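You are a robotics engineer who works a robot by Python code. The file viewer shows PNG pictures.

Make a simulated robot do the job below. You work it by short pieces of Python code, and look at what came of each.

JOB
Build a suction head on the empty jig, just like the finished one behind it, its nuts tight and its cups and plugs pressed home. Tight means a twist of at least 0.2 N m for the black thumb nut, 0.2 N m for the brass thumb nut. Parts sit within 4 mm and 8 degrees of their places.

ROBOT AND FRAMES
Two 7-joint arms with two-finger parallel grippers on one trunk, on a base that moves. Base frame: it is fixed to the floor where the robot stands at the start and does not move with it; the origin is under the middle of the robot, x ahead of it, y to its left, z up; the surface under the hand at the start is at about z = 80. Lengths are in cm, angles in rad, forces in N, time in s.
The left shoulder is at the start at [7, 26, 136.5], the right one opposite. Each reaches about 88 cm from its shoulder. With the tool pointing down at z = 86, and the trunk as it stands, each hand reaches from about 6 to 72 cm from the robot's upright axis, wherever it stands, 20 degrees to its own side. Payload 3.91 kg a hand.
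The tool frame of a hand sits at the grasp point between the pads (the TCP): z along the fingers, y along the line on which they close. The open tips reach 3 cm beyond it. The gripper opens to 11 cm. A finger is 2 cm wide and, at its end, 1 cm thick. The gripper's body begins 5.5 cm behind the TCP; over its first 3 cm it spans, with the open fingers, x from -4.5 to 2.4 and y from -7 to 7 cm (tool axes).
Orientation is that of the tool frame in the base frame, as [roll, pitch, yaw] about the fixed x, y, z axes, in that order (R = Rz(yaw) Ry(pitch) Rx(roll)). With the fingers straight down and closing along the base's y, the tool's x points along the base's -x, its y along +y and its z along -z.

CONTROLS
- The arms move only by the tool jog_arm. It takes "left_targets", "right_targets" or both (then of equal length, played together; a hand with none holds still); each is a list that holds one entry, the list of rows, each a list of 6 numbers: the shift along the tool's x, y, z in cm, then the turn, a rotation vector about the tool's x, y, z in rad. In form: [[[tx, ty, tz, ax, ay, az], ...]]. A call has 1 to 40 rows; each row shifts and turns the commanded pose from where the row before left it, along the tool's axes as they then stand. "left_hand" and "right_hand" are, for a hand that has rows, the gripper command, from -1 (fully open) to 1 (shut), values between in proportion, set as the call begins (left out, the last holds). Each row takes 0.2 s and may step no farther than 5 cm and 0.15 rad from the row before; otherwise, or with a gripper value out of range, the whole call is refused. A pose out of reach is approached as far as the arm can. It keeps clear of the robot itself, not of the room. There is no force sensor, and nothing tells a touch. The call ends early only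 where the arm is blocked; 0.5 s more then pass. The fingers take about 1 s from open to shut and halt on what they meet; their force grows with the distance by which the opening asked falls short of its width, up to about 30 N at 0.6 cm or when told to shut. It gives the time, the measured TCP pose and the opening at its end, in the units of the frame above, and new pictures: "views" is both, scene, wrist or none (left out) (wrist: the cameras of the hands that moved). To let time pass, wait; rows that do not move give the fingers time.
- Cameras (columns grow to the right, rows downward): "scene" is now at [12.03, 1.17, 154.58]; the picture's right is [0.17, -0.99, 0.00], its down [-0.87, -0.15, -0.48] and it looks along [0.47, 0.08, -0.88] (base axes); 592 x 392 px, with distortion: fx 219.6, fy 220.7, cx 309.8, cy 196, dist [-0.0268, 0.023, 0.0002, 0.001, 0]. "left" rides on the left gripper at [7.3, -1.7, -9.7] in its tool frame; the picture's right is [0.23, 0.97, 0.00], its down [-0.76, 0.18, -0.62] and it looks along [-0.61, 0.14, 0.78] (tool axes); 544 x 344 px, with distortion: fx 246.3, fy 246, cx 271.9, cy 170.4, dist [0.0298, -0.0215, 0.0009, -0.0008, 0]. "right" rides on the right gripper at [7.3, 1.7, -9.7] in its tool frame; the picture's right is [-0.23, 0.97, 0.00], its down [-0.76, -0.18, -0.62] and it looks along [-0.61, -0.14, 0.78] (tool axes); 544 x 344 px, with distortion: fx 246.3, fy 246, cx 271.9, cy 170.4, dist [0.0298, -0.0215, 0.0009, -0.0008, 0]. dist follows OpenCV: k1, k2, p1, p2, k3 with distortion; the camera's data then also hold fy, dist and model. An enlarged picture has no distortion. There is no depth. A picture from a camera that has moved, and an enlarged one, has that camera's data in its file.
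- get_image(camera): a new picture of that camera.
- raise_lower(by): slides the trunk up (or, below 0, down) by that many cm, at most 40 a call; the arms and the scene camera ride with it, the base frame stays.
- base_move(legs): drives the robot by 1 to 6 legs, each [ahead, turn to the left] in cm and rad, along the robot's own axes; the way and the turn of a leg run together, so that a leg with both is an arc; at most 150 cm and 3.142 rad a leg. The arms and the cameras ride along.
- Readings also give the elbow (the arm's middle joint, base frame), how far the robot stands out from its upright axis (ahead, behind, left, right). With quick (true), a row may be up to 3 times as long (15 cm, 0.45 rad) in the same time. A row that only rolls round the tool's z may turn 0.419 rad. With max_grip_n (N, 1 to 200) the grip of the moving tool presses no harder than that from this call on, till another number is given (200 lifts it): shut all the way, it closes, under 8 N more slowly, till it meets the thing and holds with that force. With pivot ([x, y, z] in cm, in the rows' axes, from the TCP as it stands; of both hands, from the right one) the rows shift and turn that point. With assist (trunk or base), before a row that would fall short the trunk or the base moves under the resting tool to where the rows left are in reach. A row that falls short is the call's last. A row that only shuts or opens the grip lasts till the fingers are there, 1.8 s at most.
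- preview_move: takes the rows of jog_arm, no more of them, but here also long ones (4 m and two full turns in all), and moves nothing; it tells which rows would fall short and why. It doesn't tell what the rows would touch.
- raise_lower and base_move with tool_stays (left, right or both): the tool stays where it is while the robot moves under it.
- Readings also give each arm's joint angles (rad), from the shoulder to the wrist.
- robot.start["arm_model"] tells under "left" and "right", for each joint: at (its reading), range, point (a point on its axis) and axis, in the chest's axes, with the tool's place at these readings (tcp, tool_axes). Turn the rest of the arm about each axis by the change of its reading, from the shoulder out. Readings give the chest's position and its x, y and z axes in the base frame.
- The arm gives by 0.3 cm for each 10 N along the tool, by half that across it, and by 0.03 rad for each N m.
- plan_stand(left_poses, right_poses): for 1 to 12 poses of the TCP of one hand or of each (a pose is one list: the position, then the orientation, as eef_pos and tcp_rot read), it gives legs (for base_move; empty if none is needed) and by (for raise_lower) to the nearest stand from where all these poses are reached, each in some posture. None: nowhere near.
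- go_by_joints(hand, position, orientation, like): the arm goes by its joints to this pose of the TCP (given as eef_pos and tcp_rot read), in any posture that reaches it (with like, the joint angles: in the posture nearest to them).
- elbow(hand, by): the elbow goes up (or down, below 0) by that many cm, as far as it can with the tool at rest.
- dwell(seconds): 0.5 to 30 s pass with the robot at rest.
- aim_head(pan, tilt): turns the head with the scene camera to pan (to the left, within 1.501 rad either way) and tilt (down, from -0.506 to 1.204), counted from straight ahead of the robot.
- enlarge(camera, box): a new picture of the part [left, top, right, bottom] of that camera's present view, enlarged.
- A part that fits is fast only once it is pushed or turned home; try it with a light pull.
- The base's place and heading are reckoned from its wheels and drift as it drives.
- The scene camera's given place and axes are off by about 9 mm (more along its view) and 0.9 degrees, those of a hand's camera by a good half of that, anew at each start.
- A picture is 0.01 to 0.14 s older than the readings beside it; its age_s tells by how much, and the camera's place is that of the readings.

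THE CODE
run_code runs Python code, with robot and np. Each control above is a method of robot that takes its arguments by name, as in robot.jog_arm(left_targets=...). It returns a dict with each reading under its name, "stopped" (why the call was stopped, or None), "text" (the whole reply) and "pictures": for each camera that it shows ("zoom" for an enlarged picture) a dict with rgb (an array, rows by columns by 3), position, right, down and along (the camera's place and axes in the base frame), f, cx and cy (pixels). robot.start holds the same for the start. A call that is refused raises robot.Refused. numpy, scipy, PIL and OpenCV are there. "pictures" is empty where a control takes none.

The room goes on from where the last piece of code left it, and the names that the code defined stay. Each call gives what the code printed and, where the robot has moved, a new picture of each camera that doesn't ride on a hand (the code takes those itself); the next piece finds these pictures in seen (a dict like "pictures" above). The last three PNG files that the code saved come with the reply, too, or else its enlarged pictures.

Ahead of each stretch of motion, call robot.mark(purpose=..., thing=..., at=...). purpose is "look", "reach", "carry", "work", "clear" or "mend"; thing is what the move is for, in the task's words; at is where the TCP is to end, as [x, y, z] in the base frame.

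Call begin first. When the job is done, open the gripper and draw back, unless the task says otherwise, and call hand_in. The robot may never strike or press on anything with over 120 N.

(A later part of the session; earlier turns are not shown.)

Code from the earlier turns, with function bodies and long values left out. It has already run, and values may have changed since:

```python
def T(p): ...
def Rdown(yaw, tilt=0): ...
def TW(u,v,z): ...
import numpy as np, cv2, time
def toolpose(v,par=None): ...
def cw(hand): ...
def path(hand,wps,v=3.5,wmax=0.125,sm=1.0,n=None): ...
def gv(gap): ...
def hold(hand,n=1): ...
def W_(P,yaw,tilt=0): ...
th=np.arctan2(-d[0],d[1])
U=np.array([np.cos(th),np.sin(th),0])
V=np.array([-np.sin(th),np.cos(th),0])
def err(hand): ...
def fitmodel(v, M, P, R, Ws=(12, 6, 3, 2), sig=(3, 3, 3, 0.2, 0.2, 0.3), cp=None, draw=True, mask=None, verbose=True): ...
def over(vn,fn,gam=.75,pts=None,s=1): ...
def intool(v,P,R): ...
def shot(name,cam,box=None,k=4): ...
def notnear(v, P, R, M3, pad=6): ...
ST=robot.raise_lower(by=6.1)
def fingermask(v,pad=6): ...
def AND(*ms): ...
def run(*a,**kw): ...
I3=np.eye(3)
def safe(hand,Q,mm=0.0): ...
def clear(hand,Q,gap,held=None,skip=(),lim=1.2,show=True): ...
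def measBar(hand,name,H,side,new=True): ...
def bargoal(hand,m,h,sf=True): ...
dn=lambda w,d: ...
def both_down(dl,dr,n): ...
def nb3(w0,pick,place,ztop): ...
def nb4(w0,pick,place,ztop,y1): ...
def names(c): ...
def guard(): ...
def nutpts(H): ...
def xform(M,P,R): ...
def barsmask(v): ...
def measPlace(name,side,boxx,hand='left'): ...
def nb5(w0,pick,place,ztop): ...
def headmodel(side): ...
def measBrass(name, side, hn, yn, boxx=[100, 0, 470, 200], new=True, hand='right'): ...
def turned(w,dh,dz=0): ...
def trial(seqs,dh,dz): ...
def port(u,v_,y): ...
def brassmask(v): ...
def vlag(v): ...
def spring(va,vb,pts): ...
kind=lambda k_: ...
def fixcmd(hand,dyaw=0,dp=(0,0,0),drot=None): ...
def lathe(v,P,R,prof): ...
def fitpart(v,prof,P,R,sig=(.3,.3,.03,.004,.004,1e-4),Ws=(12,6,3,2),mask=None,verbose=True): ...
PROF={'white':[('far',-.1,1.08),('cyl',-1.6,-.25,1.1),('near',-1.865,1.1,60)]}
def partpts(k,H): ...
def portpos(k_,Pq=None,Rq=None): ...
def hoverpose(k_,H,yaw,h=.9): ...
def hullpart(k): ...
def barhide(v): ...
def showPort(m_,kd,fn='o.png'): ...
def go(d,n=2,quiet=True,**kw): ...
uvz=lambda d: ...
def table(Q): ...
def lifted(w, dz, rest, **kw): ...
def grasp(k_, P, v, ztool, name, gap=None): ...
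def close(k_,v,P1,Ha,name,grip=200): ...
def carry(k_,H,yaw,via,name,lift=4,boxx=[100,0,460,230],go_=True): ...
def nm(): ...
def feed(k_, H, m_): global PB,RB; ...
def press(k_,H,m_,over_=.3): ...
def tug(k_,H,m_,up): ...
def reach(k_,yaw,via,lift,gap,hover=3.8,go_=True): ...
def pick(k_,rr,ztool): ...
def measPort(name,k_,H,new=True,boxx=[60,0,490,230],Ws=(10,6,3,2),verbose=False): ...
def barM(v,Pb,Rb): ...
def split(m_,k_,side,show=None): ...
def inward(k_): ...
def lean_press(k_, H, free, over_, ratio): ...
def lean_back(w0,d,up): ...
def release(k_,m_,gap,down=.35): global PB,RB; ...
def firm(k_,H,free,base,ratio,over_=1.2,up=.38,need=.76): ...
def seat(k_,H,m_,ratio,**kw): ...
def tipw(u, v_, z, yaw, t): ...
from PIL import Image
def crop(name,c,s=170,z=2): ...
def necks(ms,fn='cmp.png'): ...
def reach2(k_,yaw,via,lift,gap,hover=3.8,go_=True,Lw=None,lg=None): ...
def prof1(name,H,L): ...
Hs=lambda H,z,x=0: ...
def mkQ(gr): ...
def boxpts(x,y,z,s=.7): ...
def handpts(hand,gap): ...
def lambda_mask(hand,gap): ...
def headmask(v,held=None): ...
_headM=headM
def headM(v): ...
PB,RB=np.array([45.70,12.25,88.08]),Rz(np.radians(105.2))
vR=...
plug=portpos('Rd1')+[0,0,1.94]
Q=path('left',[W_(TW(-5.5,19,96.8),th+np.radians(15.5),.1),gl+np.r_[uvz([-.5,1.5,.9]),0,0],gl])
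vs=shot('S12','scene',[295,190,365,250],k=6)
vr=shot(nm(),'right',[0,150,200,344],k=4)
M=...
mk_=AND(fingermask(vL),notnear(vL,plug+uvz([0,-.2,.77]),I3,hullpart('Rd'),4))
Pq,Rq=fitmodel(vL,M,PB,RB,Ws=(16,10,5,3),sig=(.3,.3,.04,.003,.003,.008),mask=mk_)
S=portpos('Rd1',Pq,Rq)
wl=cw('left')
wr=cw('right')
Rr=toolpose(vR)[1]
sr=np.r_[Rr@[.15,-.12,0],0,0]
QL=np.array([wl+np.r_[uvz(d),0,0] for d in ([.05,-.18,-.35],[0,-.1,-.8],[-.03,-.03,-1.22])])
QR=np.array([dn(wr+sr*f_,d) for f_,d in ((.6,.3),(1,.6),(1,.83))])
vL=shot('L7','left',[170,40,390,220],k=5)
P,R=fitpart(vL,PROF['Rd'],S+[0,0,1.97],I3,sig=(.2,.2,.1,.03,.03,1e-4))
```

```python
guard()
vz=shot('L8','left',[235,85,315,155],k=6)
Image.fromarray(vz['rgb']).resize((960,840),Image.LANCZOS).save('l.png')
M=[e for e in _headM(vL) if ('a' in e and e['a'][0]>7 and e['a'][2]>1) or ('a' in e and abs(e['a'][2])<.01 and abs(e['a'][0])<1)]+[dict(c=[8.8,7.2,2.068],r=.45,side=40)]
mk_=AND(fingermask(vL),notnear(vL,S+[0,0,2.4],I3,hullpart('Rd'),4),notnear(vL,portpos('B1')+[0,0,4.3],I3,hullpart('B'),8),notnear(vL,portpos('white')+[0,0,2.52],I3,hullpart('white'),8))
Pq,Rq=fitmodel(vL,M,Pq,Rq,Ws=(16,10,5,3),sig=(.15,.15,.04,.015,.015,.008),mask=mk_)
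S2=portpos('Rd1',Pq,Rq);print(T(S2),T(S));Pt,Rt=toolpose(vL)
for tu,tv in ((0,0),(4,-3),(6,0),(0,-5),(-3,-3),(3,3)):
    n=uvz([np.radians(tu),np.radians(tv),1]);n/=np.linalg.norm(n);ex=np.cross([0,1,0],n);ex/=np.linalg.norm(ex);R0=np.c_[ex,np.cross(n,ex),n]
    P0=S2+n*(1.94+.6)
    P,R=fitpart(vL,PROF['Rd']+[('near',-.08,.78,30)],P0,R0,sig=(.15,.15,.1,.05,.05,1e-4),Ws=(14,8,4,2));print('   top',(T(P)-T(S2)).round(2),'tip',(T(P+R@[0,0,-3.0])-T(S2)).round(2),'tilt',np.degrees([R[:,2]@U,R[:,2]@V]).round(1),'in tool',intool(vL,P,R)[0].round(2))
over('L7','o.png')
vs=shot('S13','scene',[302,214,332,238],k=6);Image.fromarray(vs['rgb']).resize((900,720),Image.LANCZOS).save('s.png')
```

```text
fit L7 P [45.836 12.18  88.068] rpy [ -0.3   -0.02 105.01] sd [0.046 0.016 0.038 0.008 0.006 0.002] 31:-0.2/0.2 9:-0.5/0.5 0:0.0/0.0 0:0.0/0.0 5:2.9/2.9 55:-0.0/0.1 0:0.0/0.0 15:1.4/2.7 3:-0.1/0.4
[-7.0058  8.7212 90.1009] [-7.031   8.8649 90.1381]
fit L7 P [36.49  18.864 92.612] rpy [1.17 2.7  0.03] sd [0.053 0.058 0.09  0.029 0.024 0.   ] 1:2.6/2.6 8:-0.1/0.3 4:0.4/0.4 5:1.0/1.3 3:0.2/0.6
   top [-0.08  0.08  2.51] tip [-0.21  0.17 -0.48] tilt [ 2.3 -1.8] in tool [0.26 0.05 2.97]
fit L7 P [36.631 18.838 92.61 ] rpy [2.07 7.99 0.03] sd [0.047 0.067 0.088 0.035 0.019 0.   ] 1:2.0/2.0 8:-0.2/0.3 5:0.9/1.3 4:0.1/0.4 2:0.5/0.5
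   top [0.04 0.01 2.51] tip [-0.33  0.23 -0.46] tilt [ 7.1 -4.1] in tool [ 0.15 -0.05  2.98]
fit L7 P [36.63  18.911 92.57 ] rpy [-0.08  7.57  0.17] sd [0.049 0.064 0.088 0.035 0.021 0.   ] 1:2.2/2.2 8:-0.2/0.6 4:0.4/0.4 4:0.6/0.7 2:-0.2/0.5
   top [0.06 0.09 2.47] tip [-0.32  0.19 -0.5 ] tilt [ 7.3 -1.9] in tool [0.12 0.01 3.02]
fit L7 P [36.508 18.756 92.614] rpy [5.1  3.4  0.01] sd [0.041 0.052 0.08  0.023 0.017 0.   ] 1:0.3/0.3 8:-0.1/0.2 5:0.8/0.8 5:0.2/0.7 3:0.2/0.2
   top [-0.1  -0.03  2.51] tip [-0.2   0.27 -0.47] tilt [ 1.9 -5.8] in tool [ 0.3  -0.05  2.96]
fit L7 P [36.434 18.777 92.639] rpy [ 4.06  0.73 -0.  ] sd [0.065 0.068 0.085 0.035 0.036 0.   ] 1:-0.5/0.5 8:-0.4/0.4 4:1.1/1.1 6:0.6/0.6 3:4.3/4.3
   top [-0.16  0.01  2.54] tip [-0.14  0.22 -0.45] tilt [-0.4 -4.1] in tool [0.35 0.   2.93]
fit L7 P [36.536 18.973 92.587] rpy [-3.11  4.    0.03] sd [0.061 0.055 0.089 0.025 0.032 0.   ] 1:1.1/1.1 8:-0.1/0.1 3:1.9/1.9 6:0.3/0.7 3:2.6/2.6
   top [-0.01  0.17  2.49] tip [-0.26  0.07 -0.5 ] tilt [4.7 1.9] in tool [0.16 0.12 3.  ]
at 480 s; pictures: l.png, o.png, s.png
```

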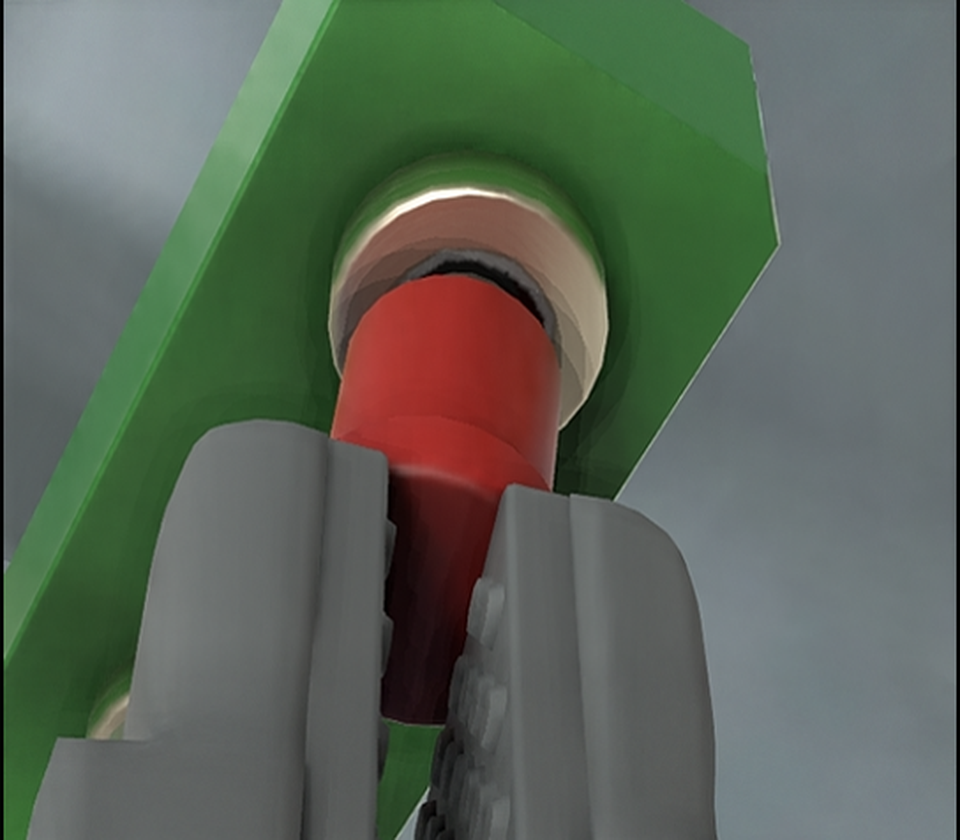

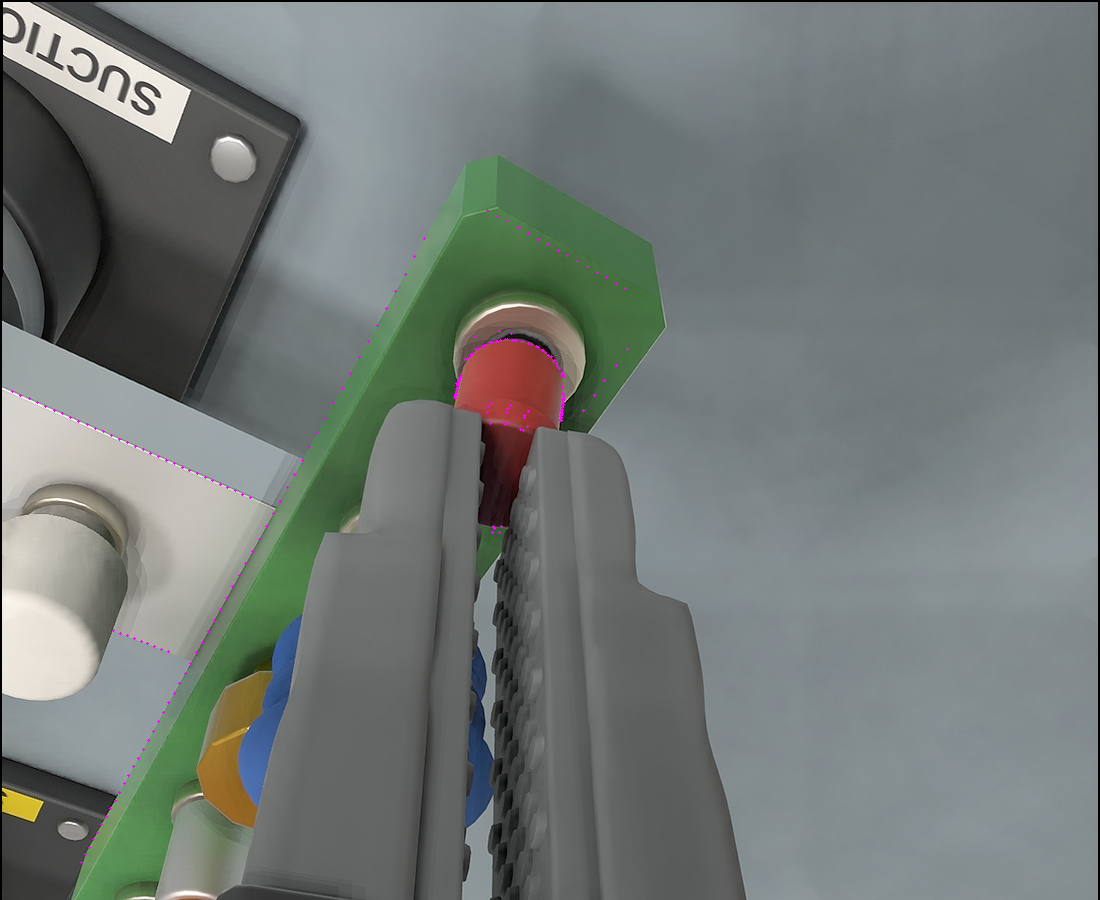

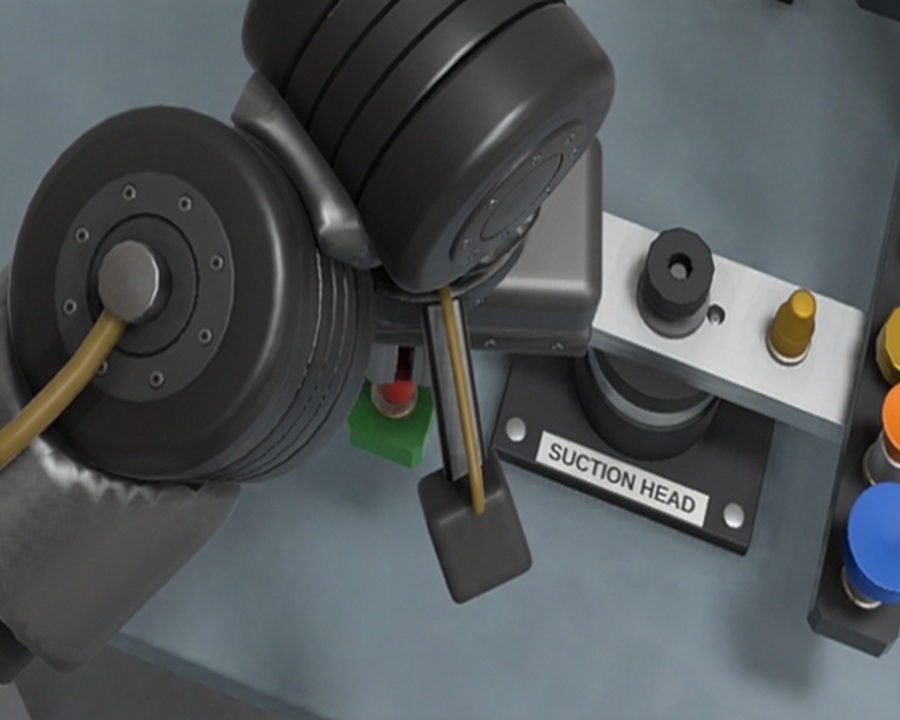

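```python
guard()
wl=cw('left')
robot.mark(purpose='mend',thing='red plug (cocked in its port)',at=list(wl[:3]+uvz([-.2,.4,0])))
QL=np.array([wl+np.r_[uvz(d),0,0] for d in ([-.1,.2,.1],[-.2,.42,.1])])
print(run(left=QL,quiet=True),err('left'),err('right'))
vL=shot('L9','left',[170,40,390,220],k=5);Image.fromarray(vL['rgb']).save('l.png')
```

```text
restored vz
True [ 0.1107 -0.2081  0.5895] [-0.0968 -0.1344  0.1295]
at 480 s; pictures: scene, l.png
```

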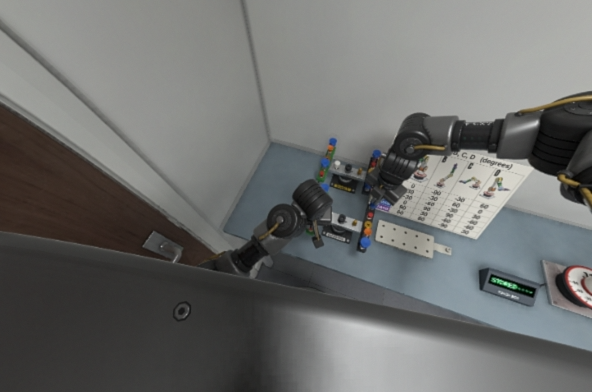

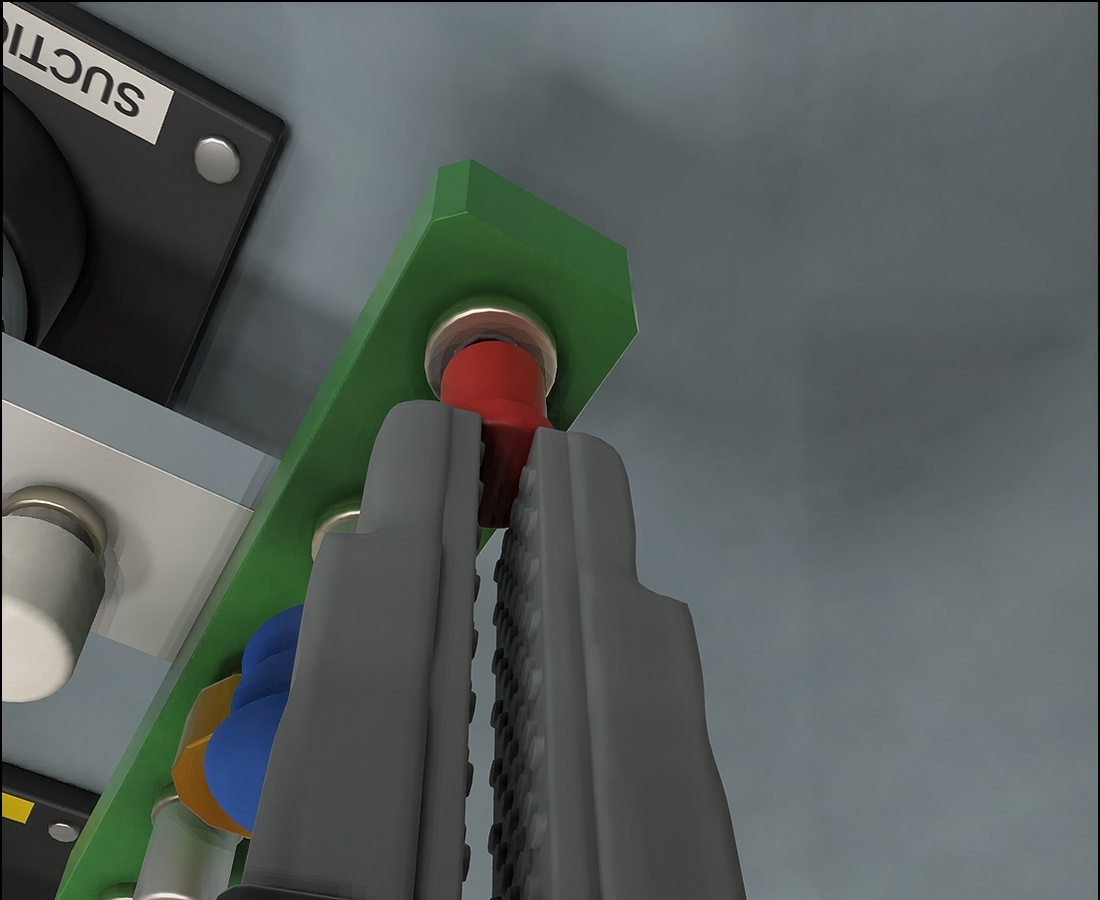

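```python
guard()
wl=cw('left');wr=cw('right')
robot.mark(purpose='work',thing='red plug (press home)',at=list(wl[:3]-[0,0,.5]))
QL=np.array([wl+np.r_[uvz(d),0,0] for d in ([.02,-.04,-.3],[.04,-.08,-.6])]);QR=np.array([dn(wr,.15),dn(wr,.3)])
print(run(left=QL,right=QR,quiet=True),err('left'),err('right'));print([l for l in ST['text'].split('\n') if 'left' in l or 'short' in l])
vL=shot('L10','left',[170,40,390,220],k=5);Image.fromarray(vL['rgb']).save('l.png')
```

```text
True [ 0.2409 -0.1216  0.7595] [-0.2868 -0.2144  0.3295]
['left_eef_pos: [36.5, 19.03, 95.15]', 'left_tcp_rot: [-3.136, 0.093, -2.593]', 'left_finger_gap: 0.47', 'left_joint angles: [0.119, -0.019, -0.705, 1.848, -0.003, -1.887, 0.845]', 'left_elbow: [6.74, 27.17, 105.47]', "left joints allow a turn about the tool's z of: [0.524, -2.618]", 'trunk travel left (down, up): [-93.7, 0.3]']
at 481 s; pictures: scene, l.png
```

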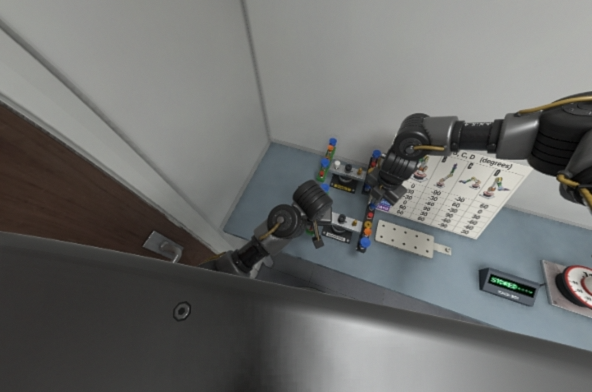

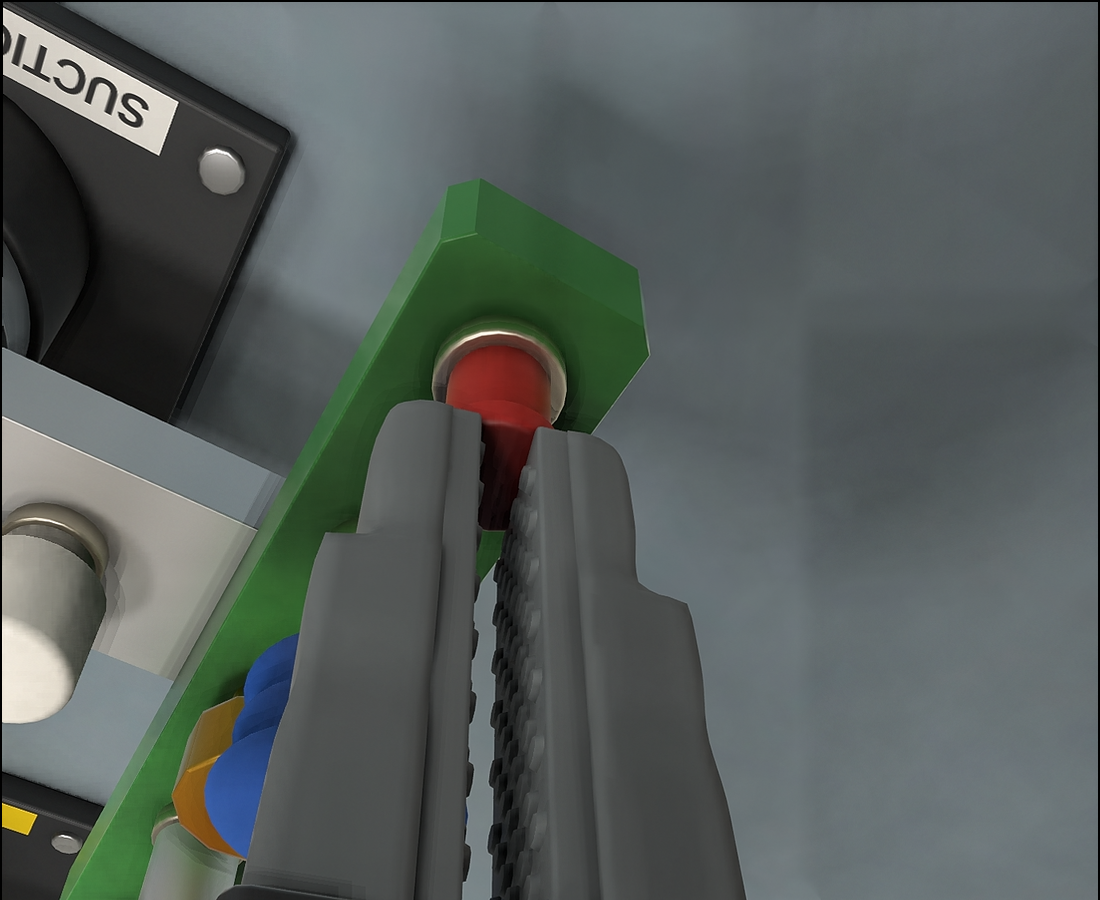

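```python
guard()
wl=cw('left');wr=cw('right')
QL=np.array([wl+np.r_[uvz([.12*f_,0,-1.0*f_]),0,0] for f_ in (.35,.7,1,1)]);QR=np.array([wr+np.r_[uvz([.1*f_,0,-.92*f_]),0,0] for f_ in (.35,.7,1,1)])
print(run(left=QL,right=QR,quiet=True),ST['stopped'],err('left'),err('right'));print([l for l in ST['text'].split('\n') if 'left_eef' in l or 'right_eef' in l or 'short' in l])
vL=shot('L11','left',[170,40,390,220],k=5);Image.fromarray(vL['rgb']).save('l.png')
```

```text
True None [ 0.0152 -0.4235  1.6495] [-0.3832 -0.241   1.2195]
['left_eef_pos: [36.39, 18.76, 95.04]', 'right_eef_pos: [54.83, 5.56, 97.42]']
at 482 s; pictures: scene, l.png
```

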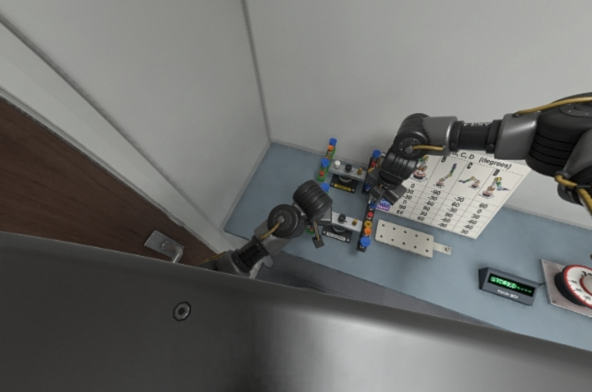

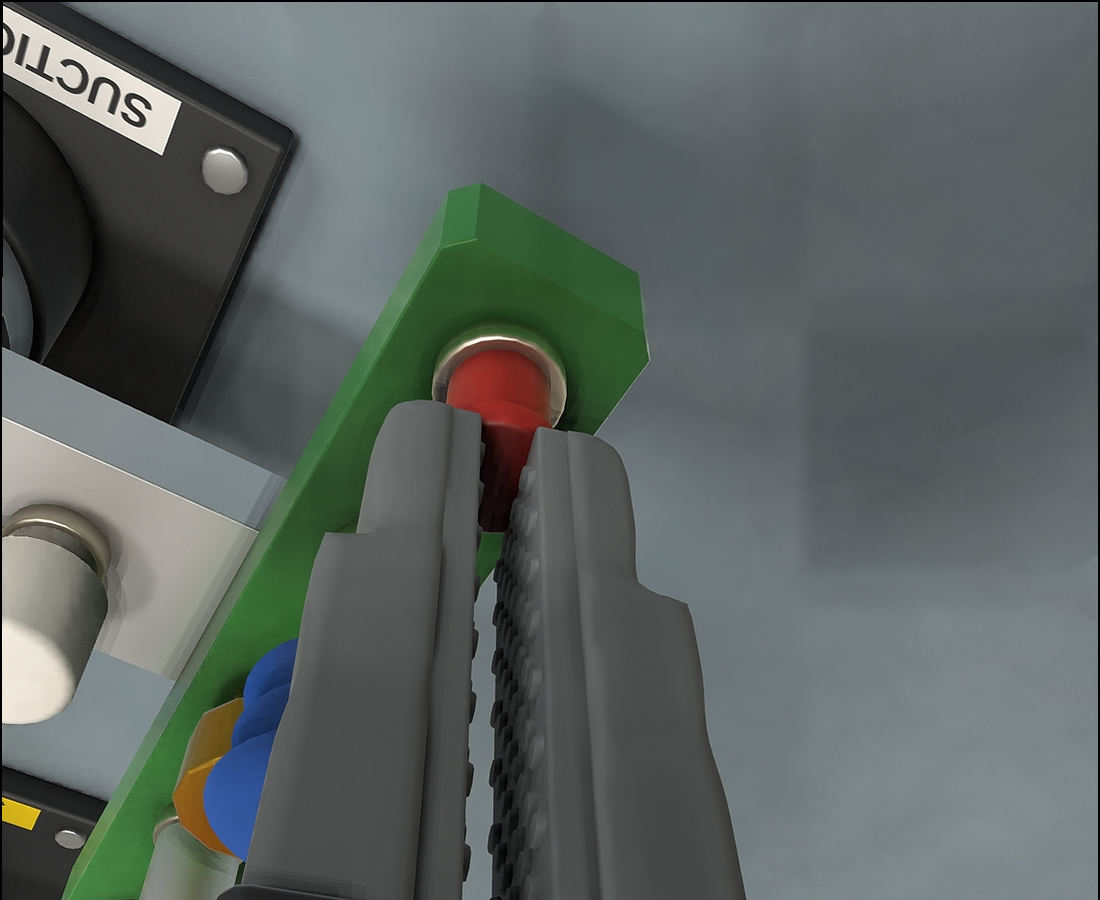

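```python
guard()
wl=cw('left');wr=cw('right')
QL=np.array([dn(wl,-d) for d in (.6,1.25,1.9)]);QR=np.array([dn(wr,-d) for d in (.5,1.05,1.75)])
print(run(left=QL,right=QR,quiet=True),ST['stopped'],err('left'),err('right'))
vL=shot('L12','left',[170,40,390,220],k=5)
P,R=fitpart(vL,PROF['Rd'],S+[0,0,1.94],I3,sig=(.3,.3,.05,.01,.01,1e-4));print((T(P)-T(S)).round(2),intool(vL,P,R)[0]);over('L12','o.png')
```

```text
True None [ 0.0952 -0.0235  0.0295] [-0.1632  0.029   0.0195]
fit L12 P [36.464 18.98  92.073] rpy [ 0.02 -0.   -0.  ] sd [0.029 0.024 0.047 0.01  0.01  0.   ] 2:1.2/1.2 7:0.1/0.5 6:0.1/0.1 6:3.1/3.1
[-0.05  0.05  1.93] [ 0.486  -0.1976  3.3049]
at 484 s; pictures: scene, o.png
```

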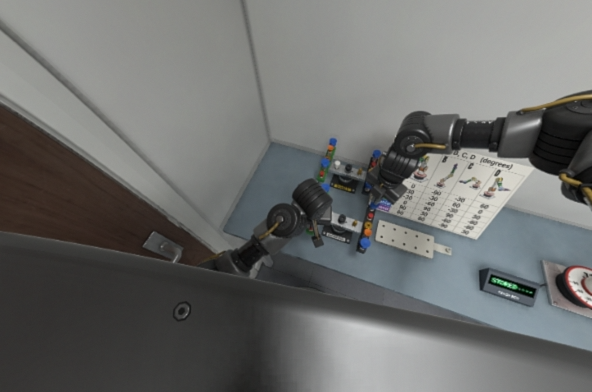

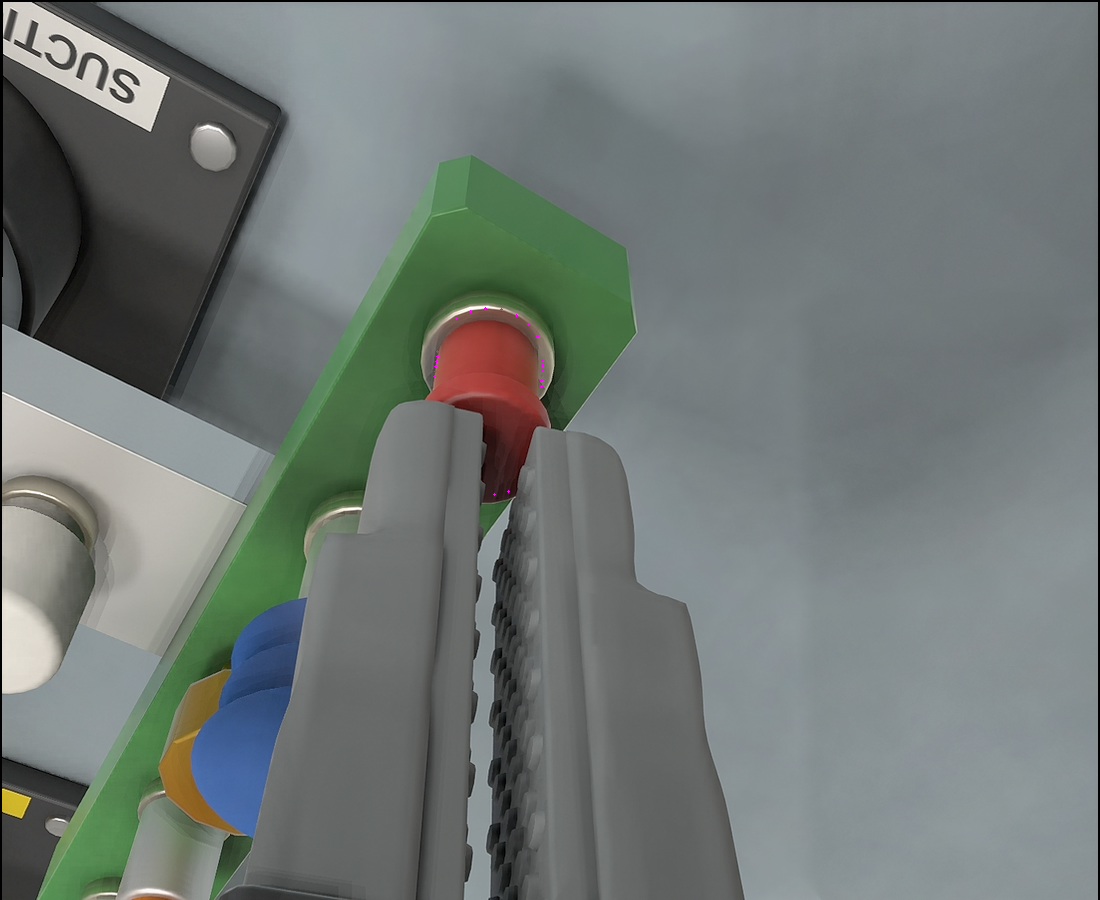

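```python
guard()
PROF['Rd2']=[('far',0,.78,100),('near',-1.83,.65,60),('cyl',-1.75,-1.15,.65)]
P,R=fitpart(vL,PROF['Rd'],S+uvz([.12,.05,1.94]),I3,sig=(.2,.2,.04,.005,.005,1e-4),Ws=(6,4,3,2));Hl=intool(vL,P,R);print(Hl[0])
Pt,Rt=toolpose(vL);wl=cw('left');d=Rt@(Hl[0]-[.05,0,1.85]);print(d)
QL=np.array([wl+np.r_[d[:2]*.6,.05,0,0],wl+np.r_[d[:2],d[2]*.4,0,0],wl+np.r_[d[:2],d[2]-.15,0,0]])
print(clear('left',QL,2.7,lim=1.2,skip=('pRd1',)),safe('left',QL,-.01));over('L12','o.png')
wr=cw('right');gr=W_(TW(2,-24,102),th+np.radians(140),0)
QR=path('right',[wr+[0,0,1.5,0,0],gr]);table(QR);print(clear('right',QR,4,lim=1.5),safe('right',QR))
```

```text
fit L12 P [36.588 19.068 92.076] rpy [ 0.01 -0.   -0.  ] sd [0.022 0.018 0.039 0.005 0.005 0.   ] 2:2.4/2.4 8:0.0/0.2 6:0.1/0.1 6:0.5/2.2
[ 0.3345 -0.1865  3.3162]
[-0.0253 -0.2396 -1.4857]
  near: [('green', 0.47, 'row 2', 'hand'), ('pB1', 0.55, 'row 0', 'hand')]
  model: wall,body,j6,j5,j4,j7 [0.1  0.05 0.06 1.38 0.51 2.06] end q [ 0.11 -0.01 -0.72  1.81 -0.   -1.84  0.86] elbow [-34.  25. 105.]
preview {'left': 3} every row is in reach
0.47 True
[[  7.5  -8.8  98.4 150. ]
 [  6.8 -10.7  99.8 148.7]
 [  5.6 -14.  100.3 146.5]
 [  4.4 -17.3 100.9 144.4]
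 [  3.2 -20.6 101.4 142.2]
 [  2.2 -23.5 101.9 140.3]
 [  2.  -24.  102.  140. ]]
  near: [('pB3', 0.74, 'row 0', 'hand')]
  model: wall,body,j6,j5,j4,j7 [1.   0.69 1.7  0.28 0.36 2.45] end q [ 1.51  0.76 -2.05  2.   -1.1  -0.26  0.46] elbow [ -1. -45. 139.]
preview {'right': 7} every row is in reach
0.74 True
at 484 s; pictures: scene, o.png
```

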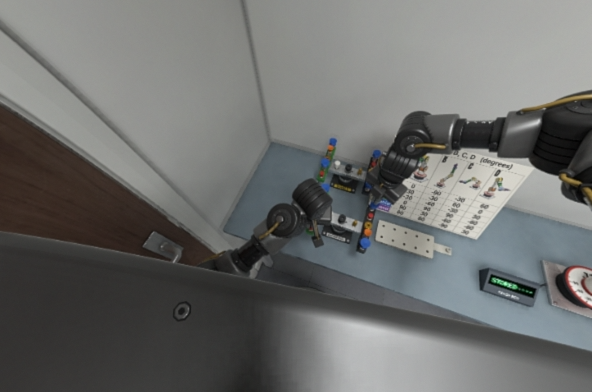

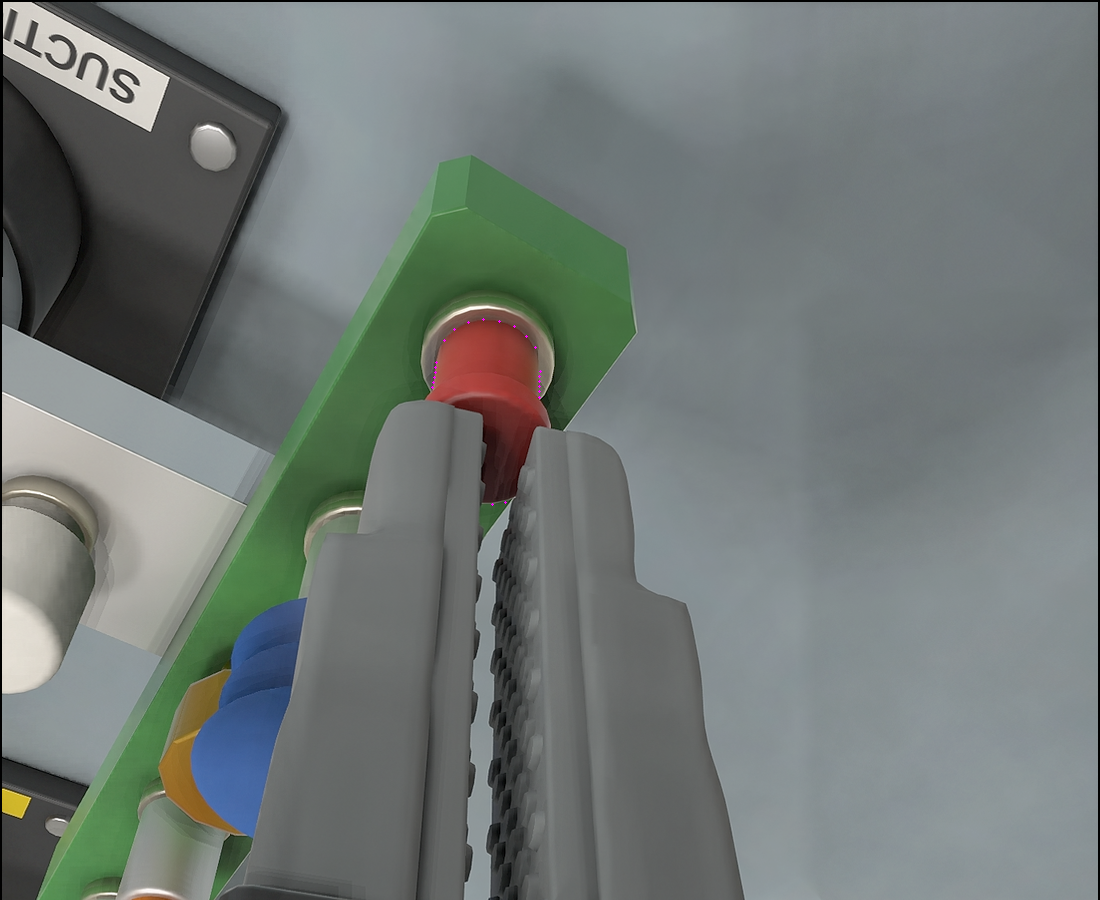

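```python
guard()
robot.mark(purpose='reach',thing='red plug (light pull)',at=list(QL[-1][:3]))
QL=np.array([wl+np.r_[d[:2]*.5,.05,0,0],wl+np.r_[d[:2],.05,0,0],wl+np.r_[d[:2],d[2]*.4,0,0],wl+np.r_[d[:2],d[2]-.1,0,0]])
print(run(left=QL,lg=gv(2.6),quiet=True),err('left'))
vL=shot('L13','left',[190,60,370,220],k=5)
P,R=fitpart(vL,PROF['Rd'],P,I3,sig=(.2,.2,.04,.005,.005,1e-4),Ws=(8,4,3,2));Hl=intool(vL,P,R);print(Hl[0]);over('L13','o.png')
```

```text
True [ 0.1405 -0.1939  0.2652]
fit L13 P [36.478 18.977 92.058] rpy [ 0.04 -0.02 -0.  ] sd [0.024 0.022 0.036 0.005 0.005 0.   ] 17:0.2/0.4 8:0.9/1.2 6:0.1/0.2 6:2.1/2.1
[0.1043 0.1656 1.8435]
at 486 s; pictures: scene, o.png
```

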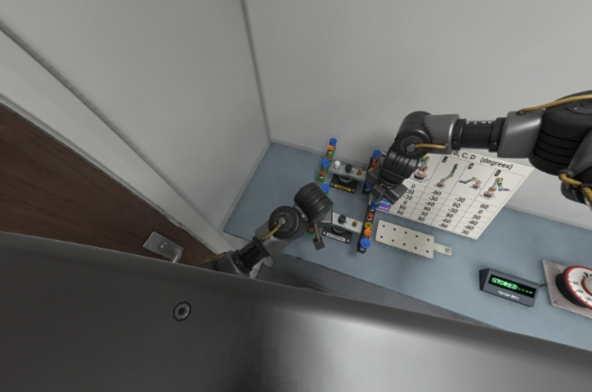

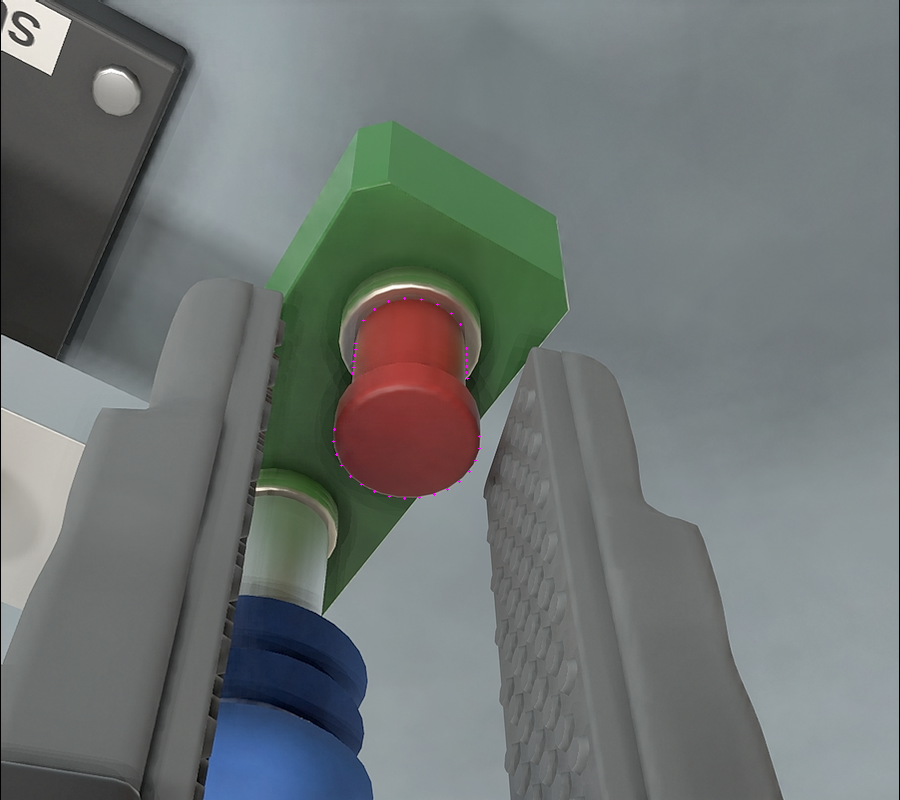

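```python
guard()
Pt,Rt=toolpose(vL);wl=cw('left');wl[:3]+=Rt@[0,.1,0]
robot.mark(purpose='work',thing='red plug (light pull)',at=list(wl[:3]+[0,0,.5]))
run(left=np.array([wl]*4),lg=1,max_grip_n=200,quiet=True);print(err('left'))
va=shot('L14','left',[190,60,370,220],k=5)
run(left=np.array([dn(wl,-.3),dn(wl,-.6)]),quiet=True);print(err('left'))
vb=shot('L15','left',[190,60,370,220],k=5)
Image.fromarray(np.hstack([va['rgb'][:600,:640],vb['rgb'][:600,:640]])).save('cmp.png');print(toolpose(va)[0],toolpose(vb)[0],va['gap'],vb['gap'])
```

```text
[ 0.2227 -0.0091  0.3056]
[ 0.4227 -0.2991  0.2256]
[36.5014 18.9952 94.0264] [36.6983 18.8202 94.5343] 1.41 1.41
at 488 s; pictures: scene, cmp.png
```

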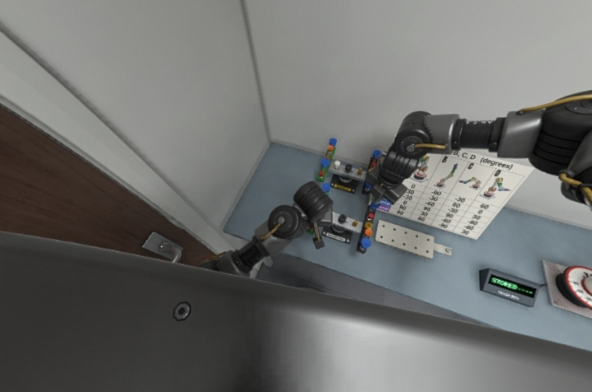

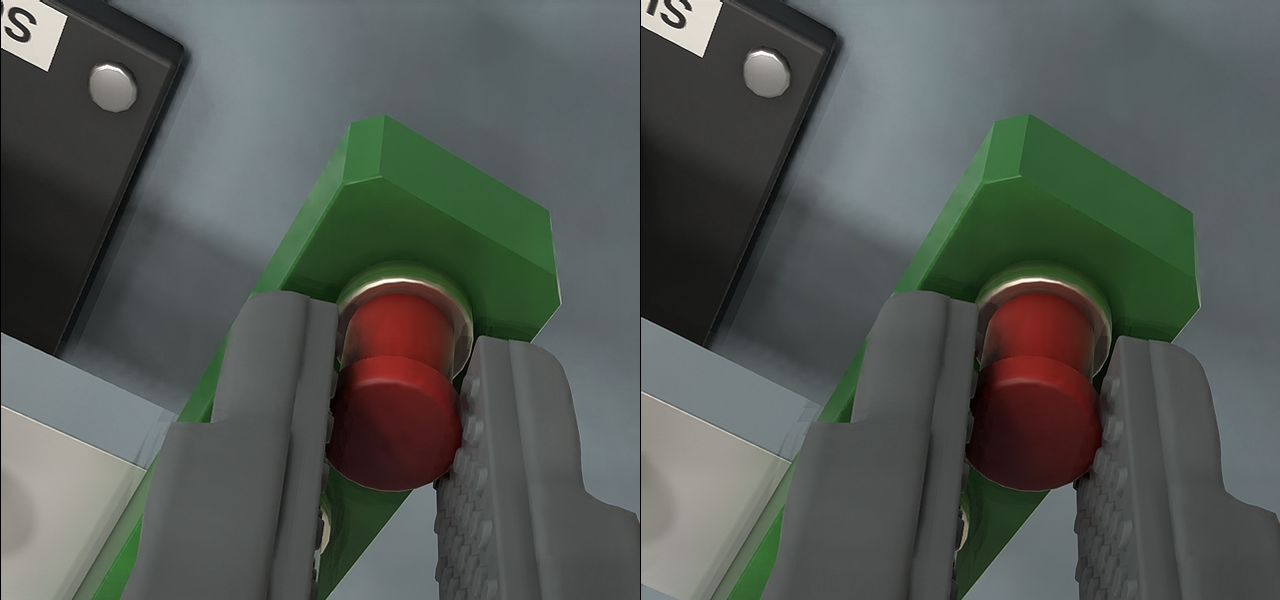

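```python
guard()
robot.mark(purpose='clear',thing='red plug',at=list(wl[:3]+[0,0,4.5]))
run(left=np.array([dn(wl,-.25),dn(wl,.02)]),quiet=True);run(left=hold('left',2),lg=gv(3.3),quiet=True)
vL=shot('L16','left',[60,0,400,240],k=4)
M=[e for e in _headM(vL) if ('a' in e and e['a'][0]>7 and e['a'][2]>1) or ('a' in e and abs(e['a'][2])<.01 and abs(e['a'][0])<1)]
mk_=AND(fingermask(vL),notnear(vL,S+[0,0,1.94],I3,hullpart('Rd'),4),notnear(vL,portpos('B1')+[0,0,4.3],I3,hullpart('B'),8),notnear(vL,portpos('white')+[0,0,2.52],I3,hullpart('white'),8))
Pq,Rq=fitmodel(vL,M,PB,RB,Ws=(20,12,5,3),sig=(.3,.3,.05,.004,.004,.015),mask=mk_);over('L16','o.png')
wl=cw('left');cupO=portpos('O1')+[0,0,4.33]
for yw,t in ((16,.095),(12,.12),(16,.14)):
    Rt=Rdown(th+np.radians(yw),t);go_=W_(cupO-Rt@[0,0,3.7],th+np.radians(yw),t)
    Q=path('left',[wl+np.r_[uvz([-.3,0,4.7]),0,0],go_+[0,0,.5,0,0],go_]);Q=np.vstack([dn(wl,-.8),Q[np.argmax(Q[:,2]>wl[2]+1.8):]])
    print(clear('left',np.vstack([Q,W_(cupO-Rt@[0,0,1.4],th+np.radians(yw),t)]),3.3,lim=1.0),safe('left',np.vstack([Q,dn(go_,2.3)]),-.01))
table(Q)
```

```text
Traceback (most recent call last):
  File "code280", line 7, in <module>
    Pq,Rq=fitmodel(vL,M,PB,RB,Ws=(20,12,5,3),sig=(.3,.3,.05,.004,.004,.015),mask=mk_);over('L16','o.png')
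          ~~~~~~~~^^^^^^^^^^^^^^^^^^^^^^^^^^^^^^^^^^^^^^^^^^^^^^^^^^^^^^^^^^^^^^^^^^^
KeyError: 'sm'
at 489 s; pictures: scene, 2962_zoom.png, 2963_zoom.png, 2964_zoom.png
```

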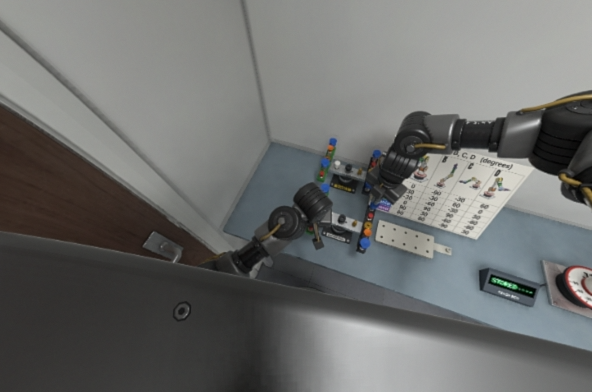

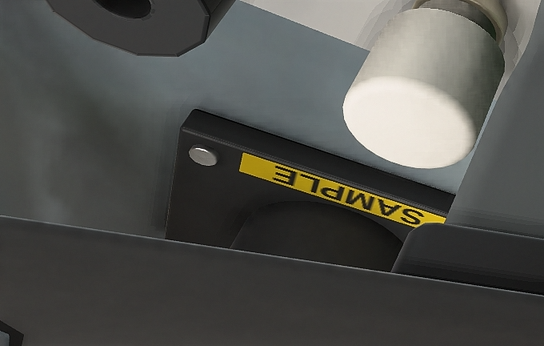

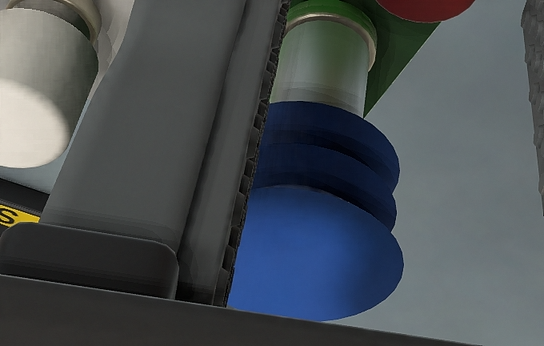

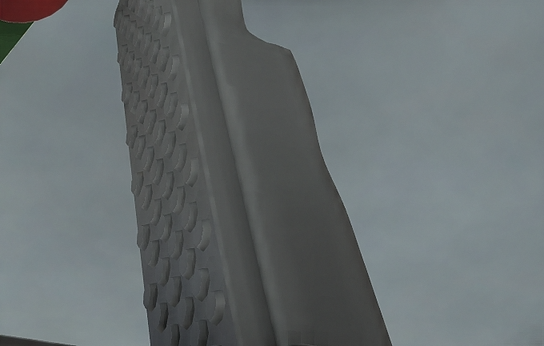

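```python
guard()
print(vL.keys())
try:
    P,R=fitpart(vL,PROF['Rd'],S+uvz([.05,.05,1.94]),I3,sig=(.3,.3,.04,.005,.005,1e-4));print(T(P))
    Pq,Rq=fitmodel(vL,M,PB,RB,Ws=(20,12,5,3),sig=(.3,.3,.05,.004,.004,.015),mask=mk_);over('L16','o.png')
except Exception as e:
    import traceback;traceback.print_exc()
wl=cw('left');cupO=portpos('O1')+[0,0,4.33]
for yw,t in ((16,.095),(12,.12),(16,.14)):
    Rt=Rdown(th+np.radians(yw),t);go_=W_(cupO-Rt@[0,0,3.7],th+np.radians(yw),t)
    Q=path('left',[wl+np.r_[uvz([-.3,0,4.7]),0,0],go_+[0,0,.5,0,0],go_]);Q=np.vstack([dn(wl,-.8),Q[np.argmax(Q[:,2]>wl[2]+1.8):]])
    print(clear('left',np.vstack([Q,W_(cupO-Rt@[0,0,1.4],th+np.radians(yw),t)]),3.3,lim=1.0),safe('left',np.vstack([Q,dn(go_,2.3)]),-.01))
table(Q)
```

```text
dict_keys(['rgb', 'f', 'cx', 'cy', 'position', 'right', 'down', 'along', 'cam', 'name', 'stand', 'P', 'R', 'gap', 'cmd', 'P2'])
fit L16 P [36.609 19.105 92.081] rpy [0.05 0.04 0.  ] sd [0.025 0.024 0.037 0.005 0.005 0.   ] 17:-0.0/0.3 8:0.2/1.4 6:2.5/2.8 6:-1.7/1.7
[-6.9118  8.9998 92.0807]
fit L16 P [45.729 12.37  88.083] rpy [ -0.01  -0.1  103.73] sd [0.034 0.038 0.04  0.003 0.003 0.004] 39:0.4/0.4 22:-0.0/0.1 24:-0.2/0.2 23:1.2/2.6 14:0.1/0.1 7:0.2/0.4 0:0.0/0.0 15:-1.4/1.4
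  near: [('green', 0.77, 'row 0', 'hand'), ('pB1', 0.38, 'row 2', 'hand'), ('pB2', 0.85, 'row 7', 'hand'), ('pO1', 0.51, 'row 7', 'hand'), ('pRd1', 0.66, 'row 1', 'hand')]
  model: wall,body,j6,j5,j4,j7 [ 0.1  -0.01 -0.02  1.38  0.47  2.06] end q [ 0.33 -0.14 -0.58  1.53  0.   -1.81  0.73] elbow [-26.  22. 108.]
preview {'left': 8} every row is in reach
0.38 False
  near: [('green', 0.77, 'row 0', 'hand'), ('pB1', 0.39, 'row 2', 'hand'), ('pB2', 0.95, 'row 7', 'hand'), ('pO1', 0.51, 'row 7', 'hand'), ('pRd1', 0.66, 'row 1', 'hand')]
  model: wall,body,j6,j5,j4,j7 [ 0.1  -0.   -0.02  1.37  0.47  2.06] end q [ 0.32 -0.13 -0.59  1.55 -0.02 -1.79  0.69] elbow [-26.  22. 108.]
preview {'left': 8} every row is in reach
0.39 False
  near: [('green', 0.77, 'row 0', 'hand'), ('pB1', 0.39, 'row 2', 'hand'), ('pB2', 0.78, 'row 7', 'hand'), ('pO1', 0.51, 'row 7', 'hand'), ('pRd1', 0.66, 'row 1', 'hand')]
  model: wall,body,j6,j5,j4,j7 [ 0.1   0.02 -0.02  1.38  0.47  2.06] end q [ 0.32 -0.11 -0.62  1.56 -0.   -1.78  0.77] elbow [-26.  23. 108.]
preview {'left': 8} every row is in reach
0.39 False
[[-7.2  9.  94.5 16. ]
 [-7.4  9.  96.7 16. ]
 [-5.9  8.9 98.4 16. ]
 [-2.7  8.8 98.5 16. ]
 [ 0.6  8.7 98.6 16. ]
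 [ 2.9  8.6 98.3 16. ]
 [ 3.2  8.6 98.1 16. ]]
at 489 s; pictures: scene, o.png
```

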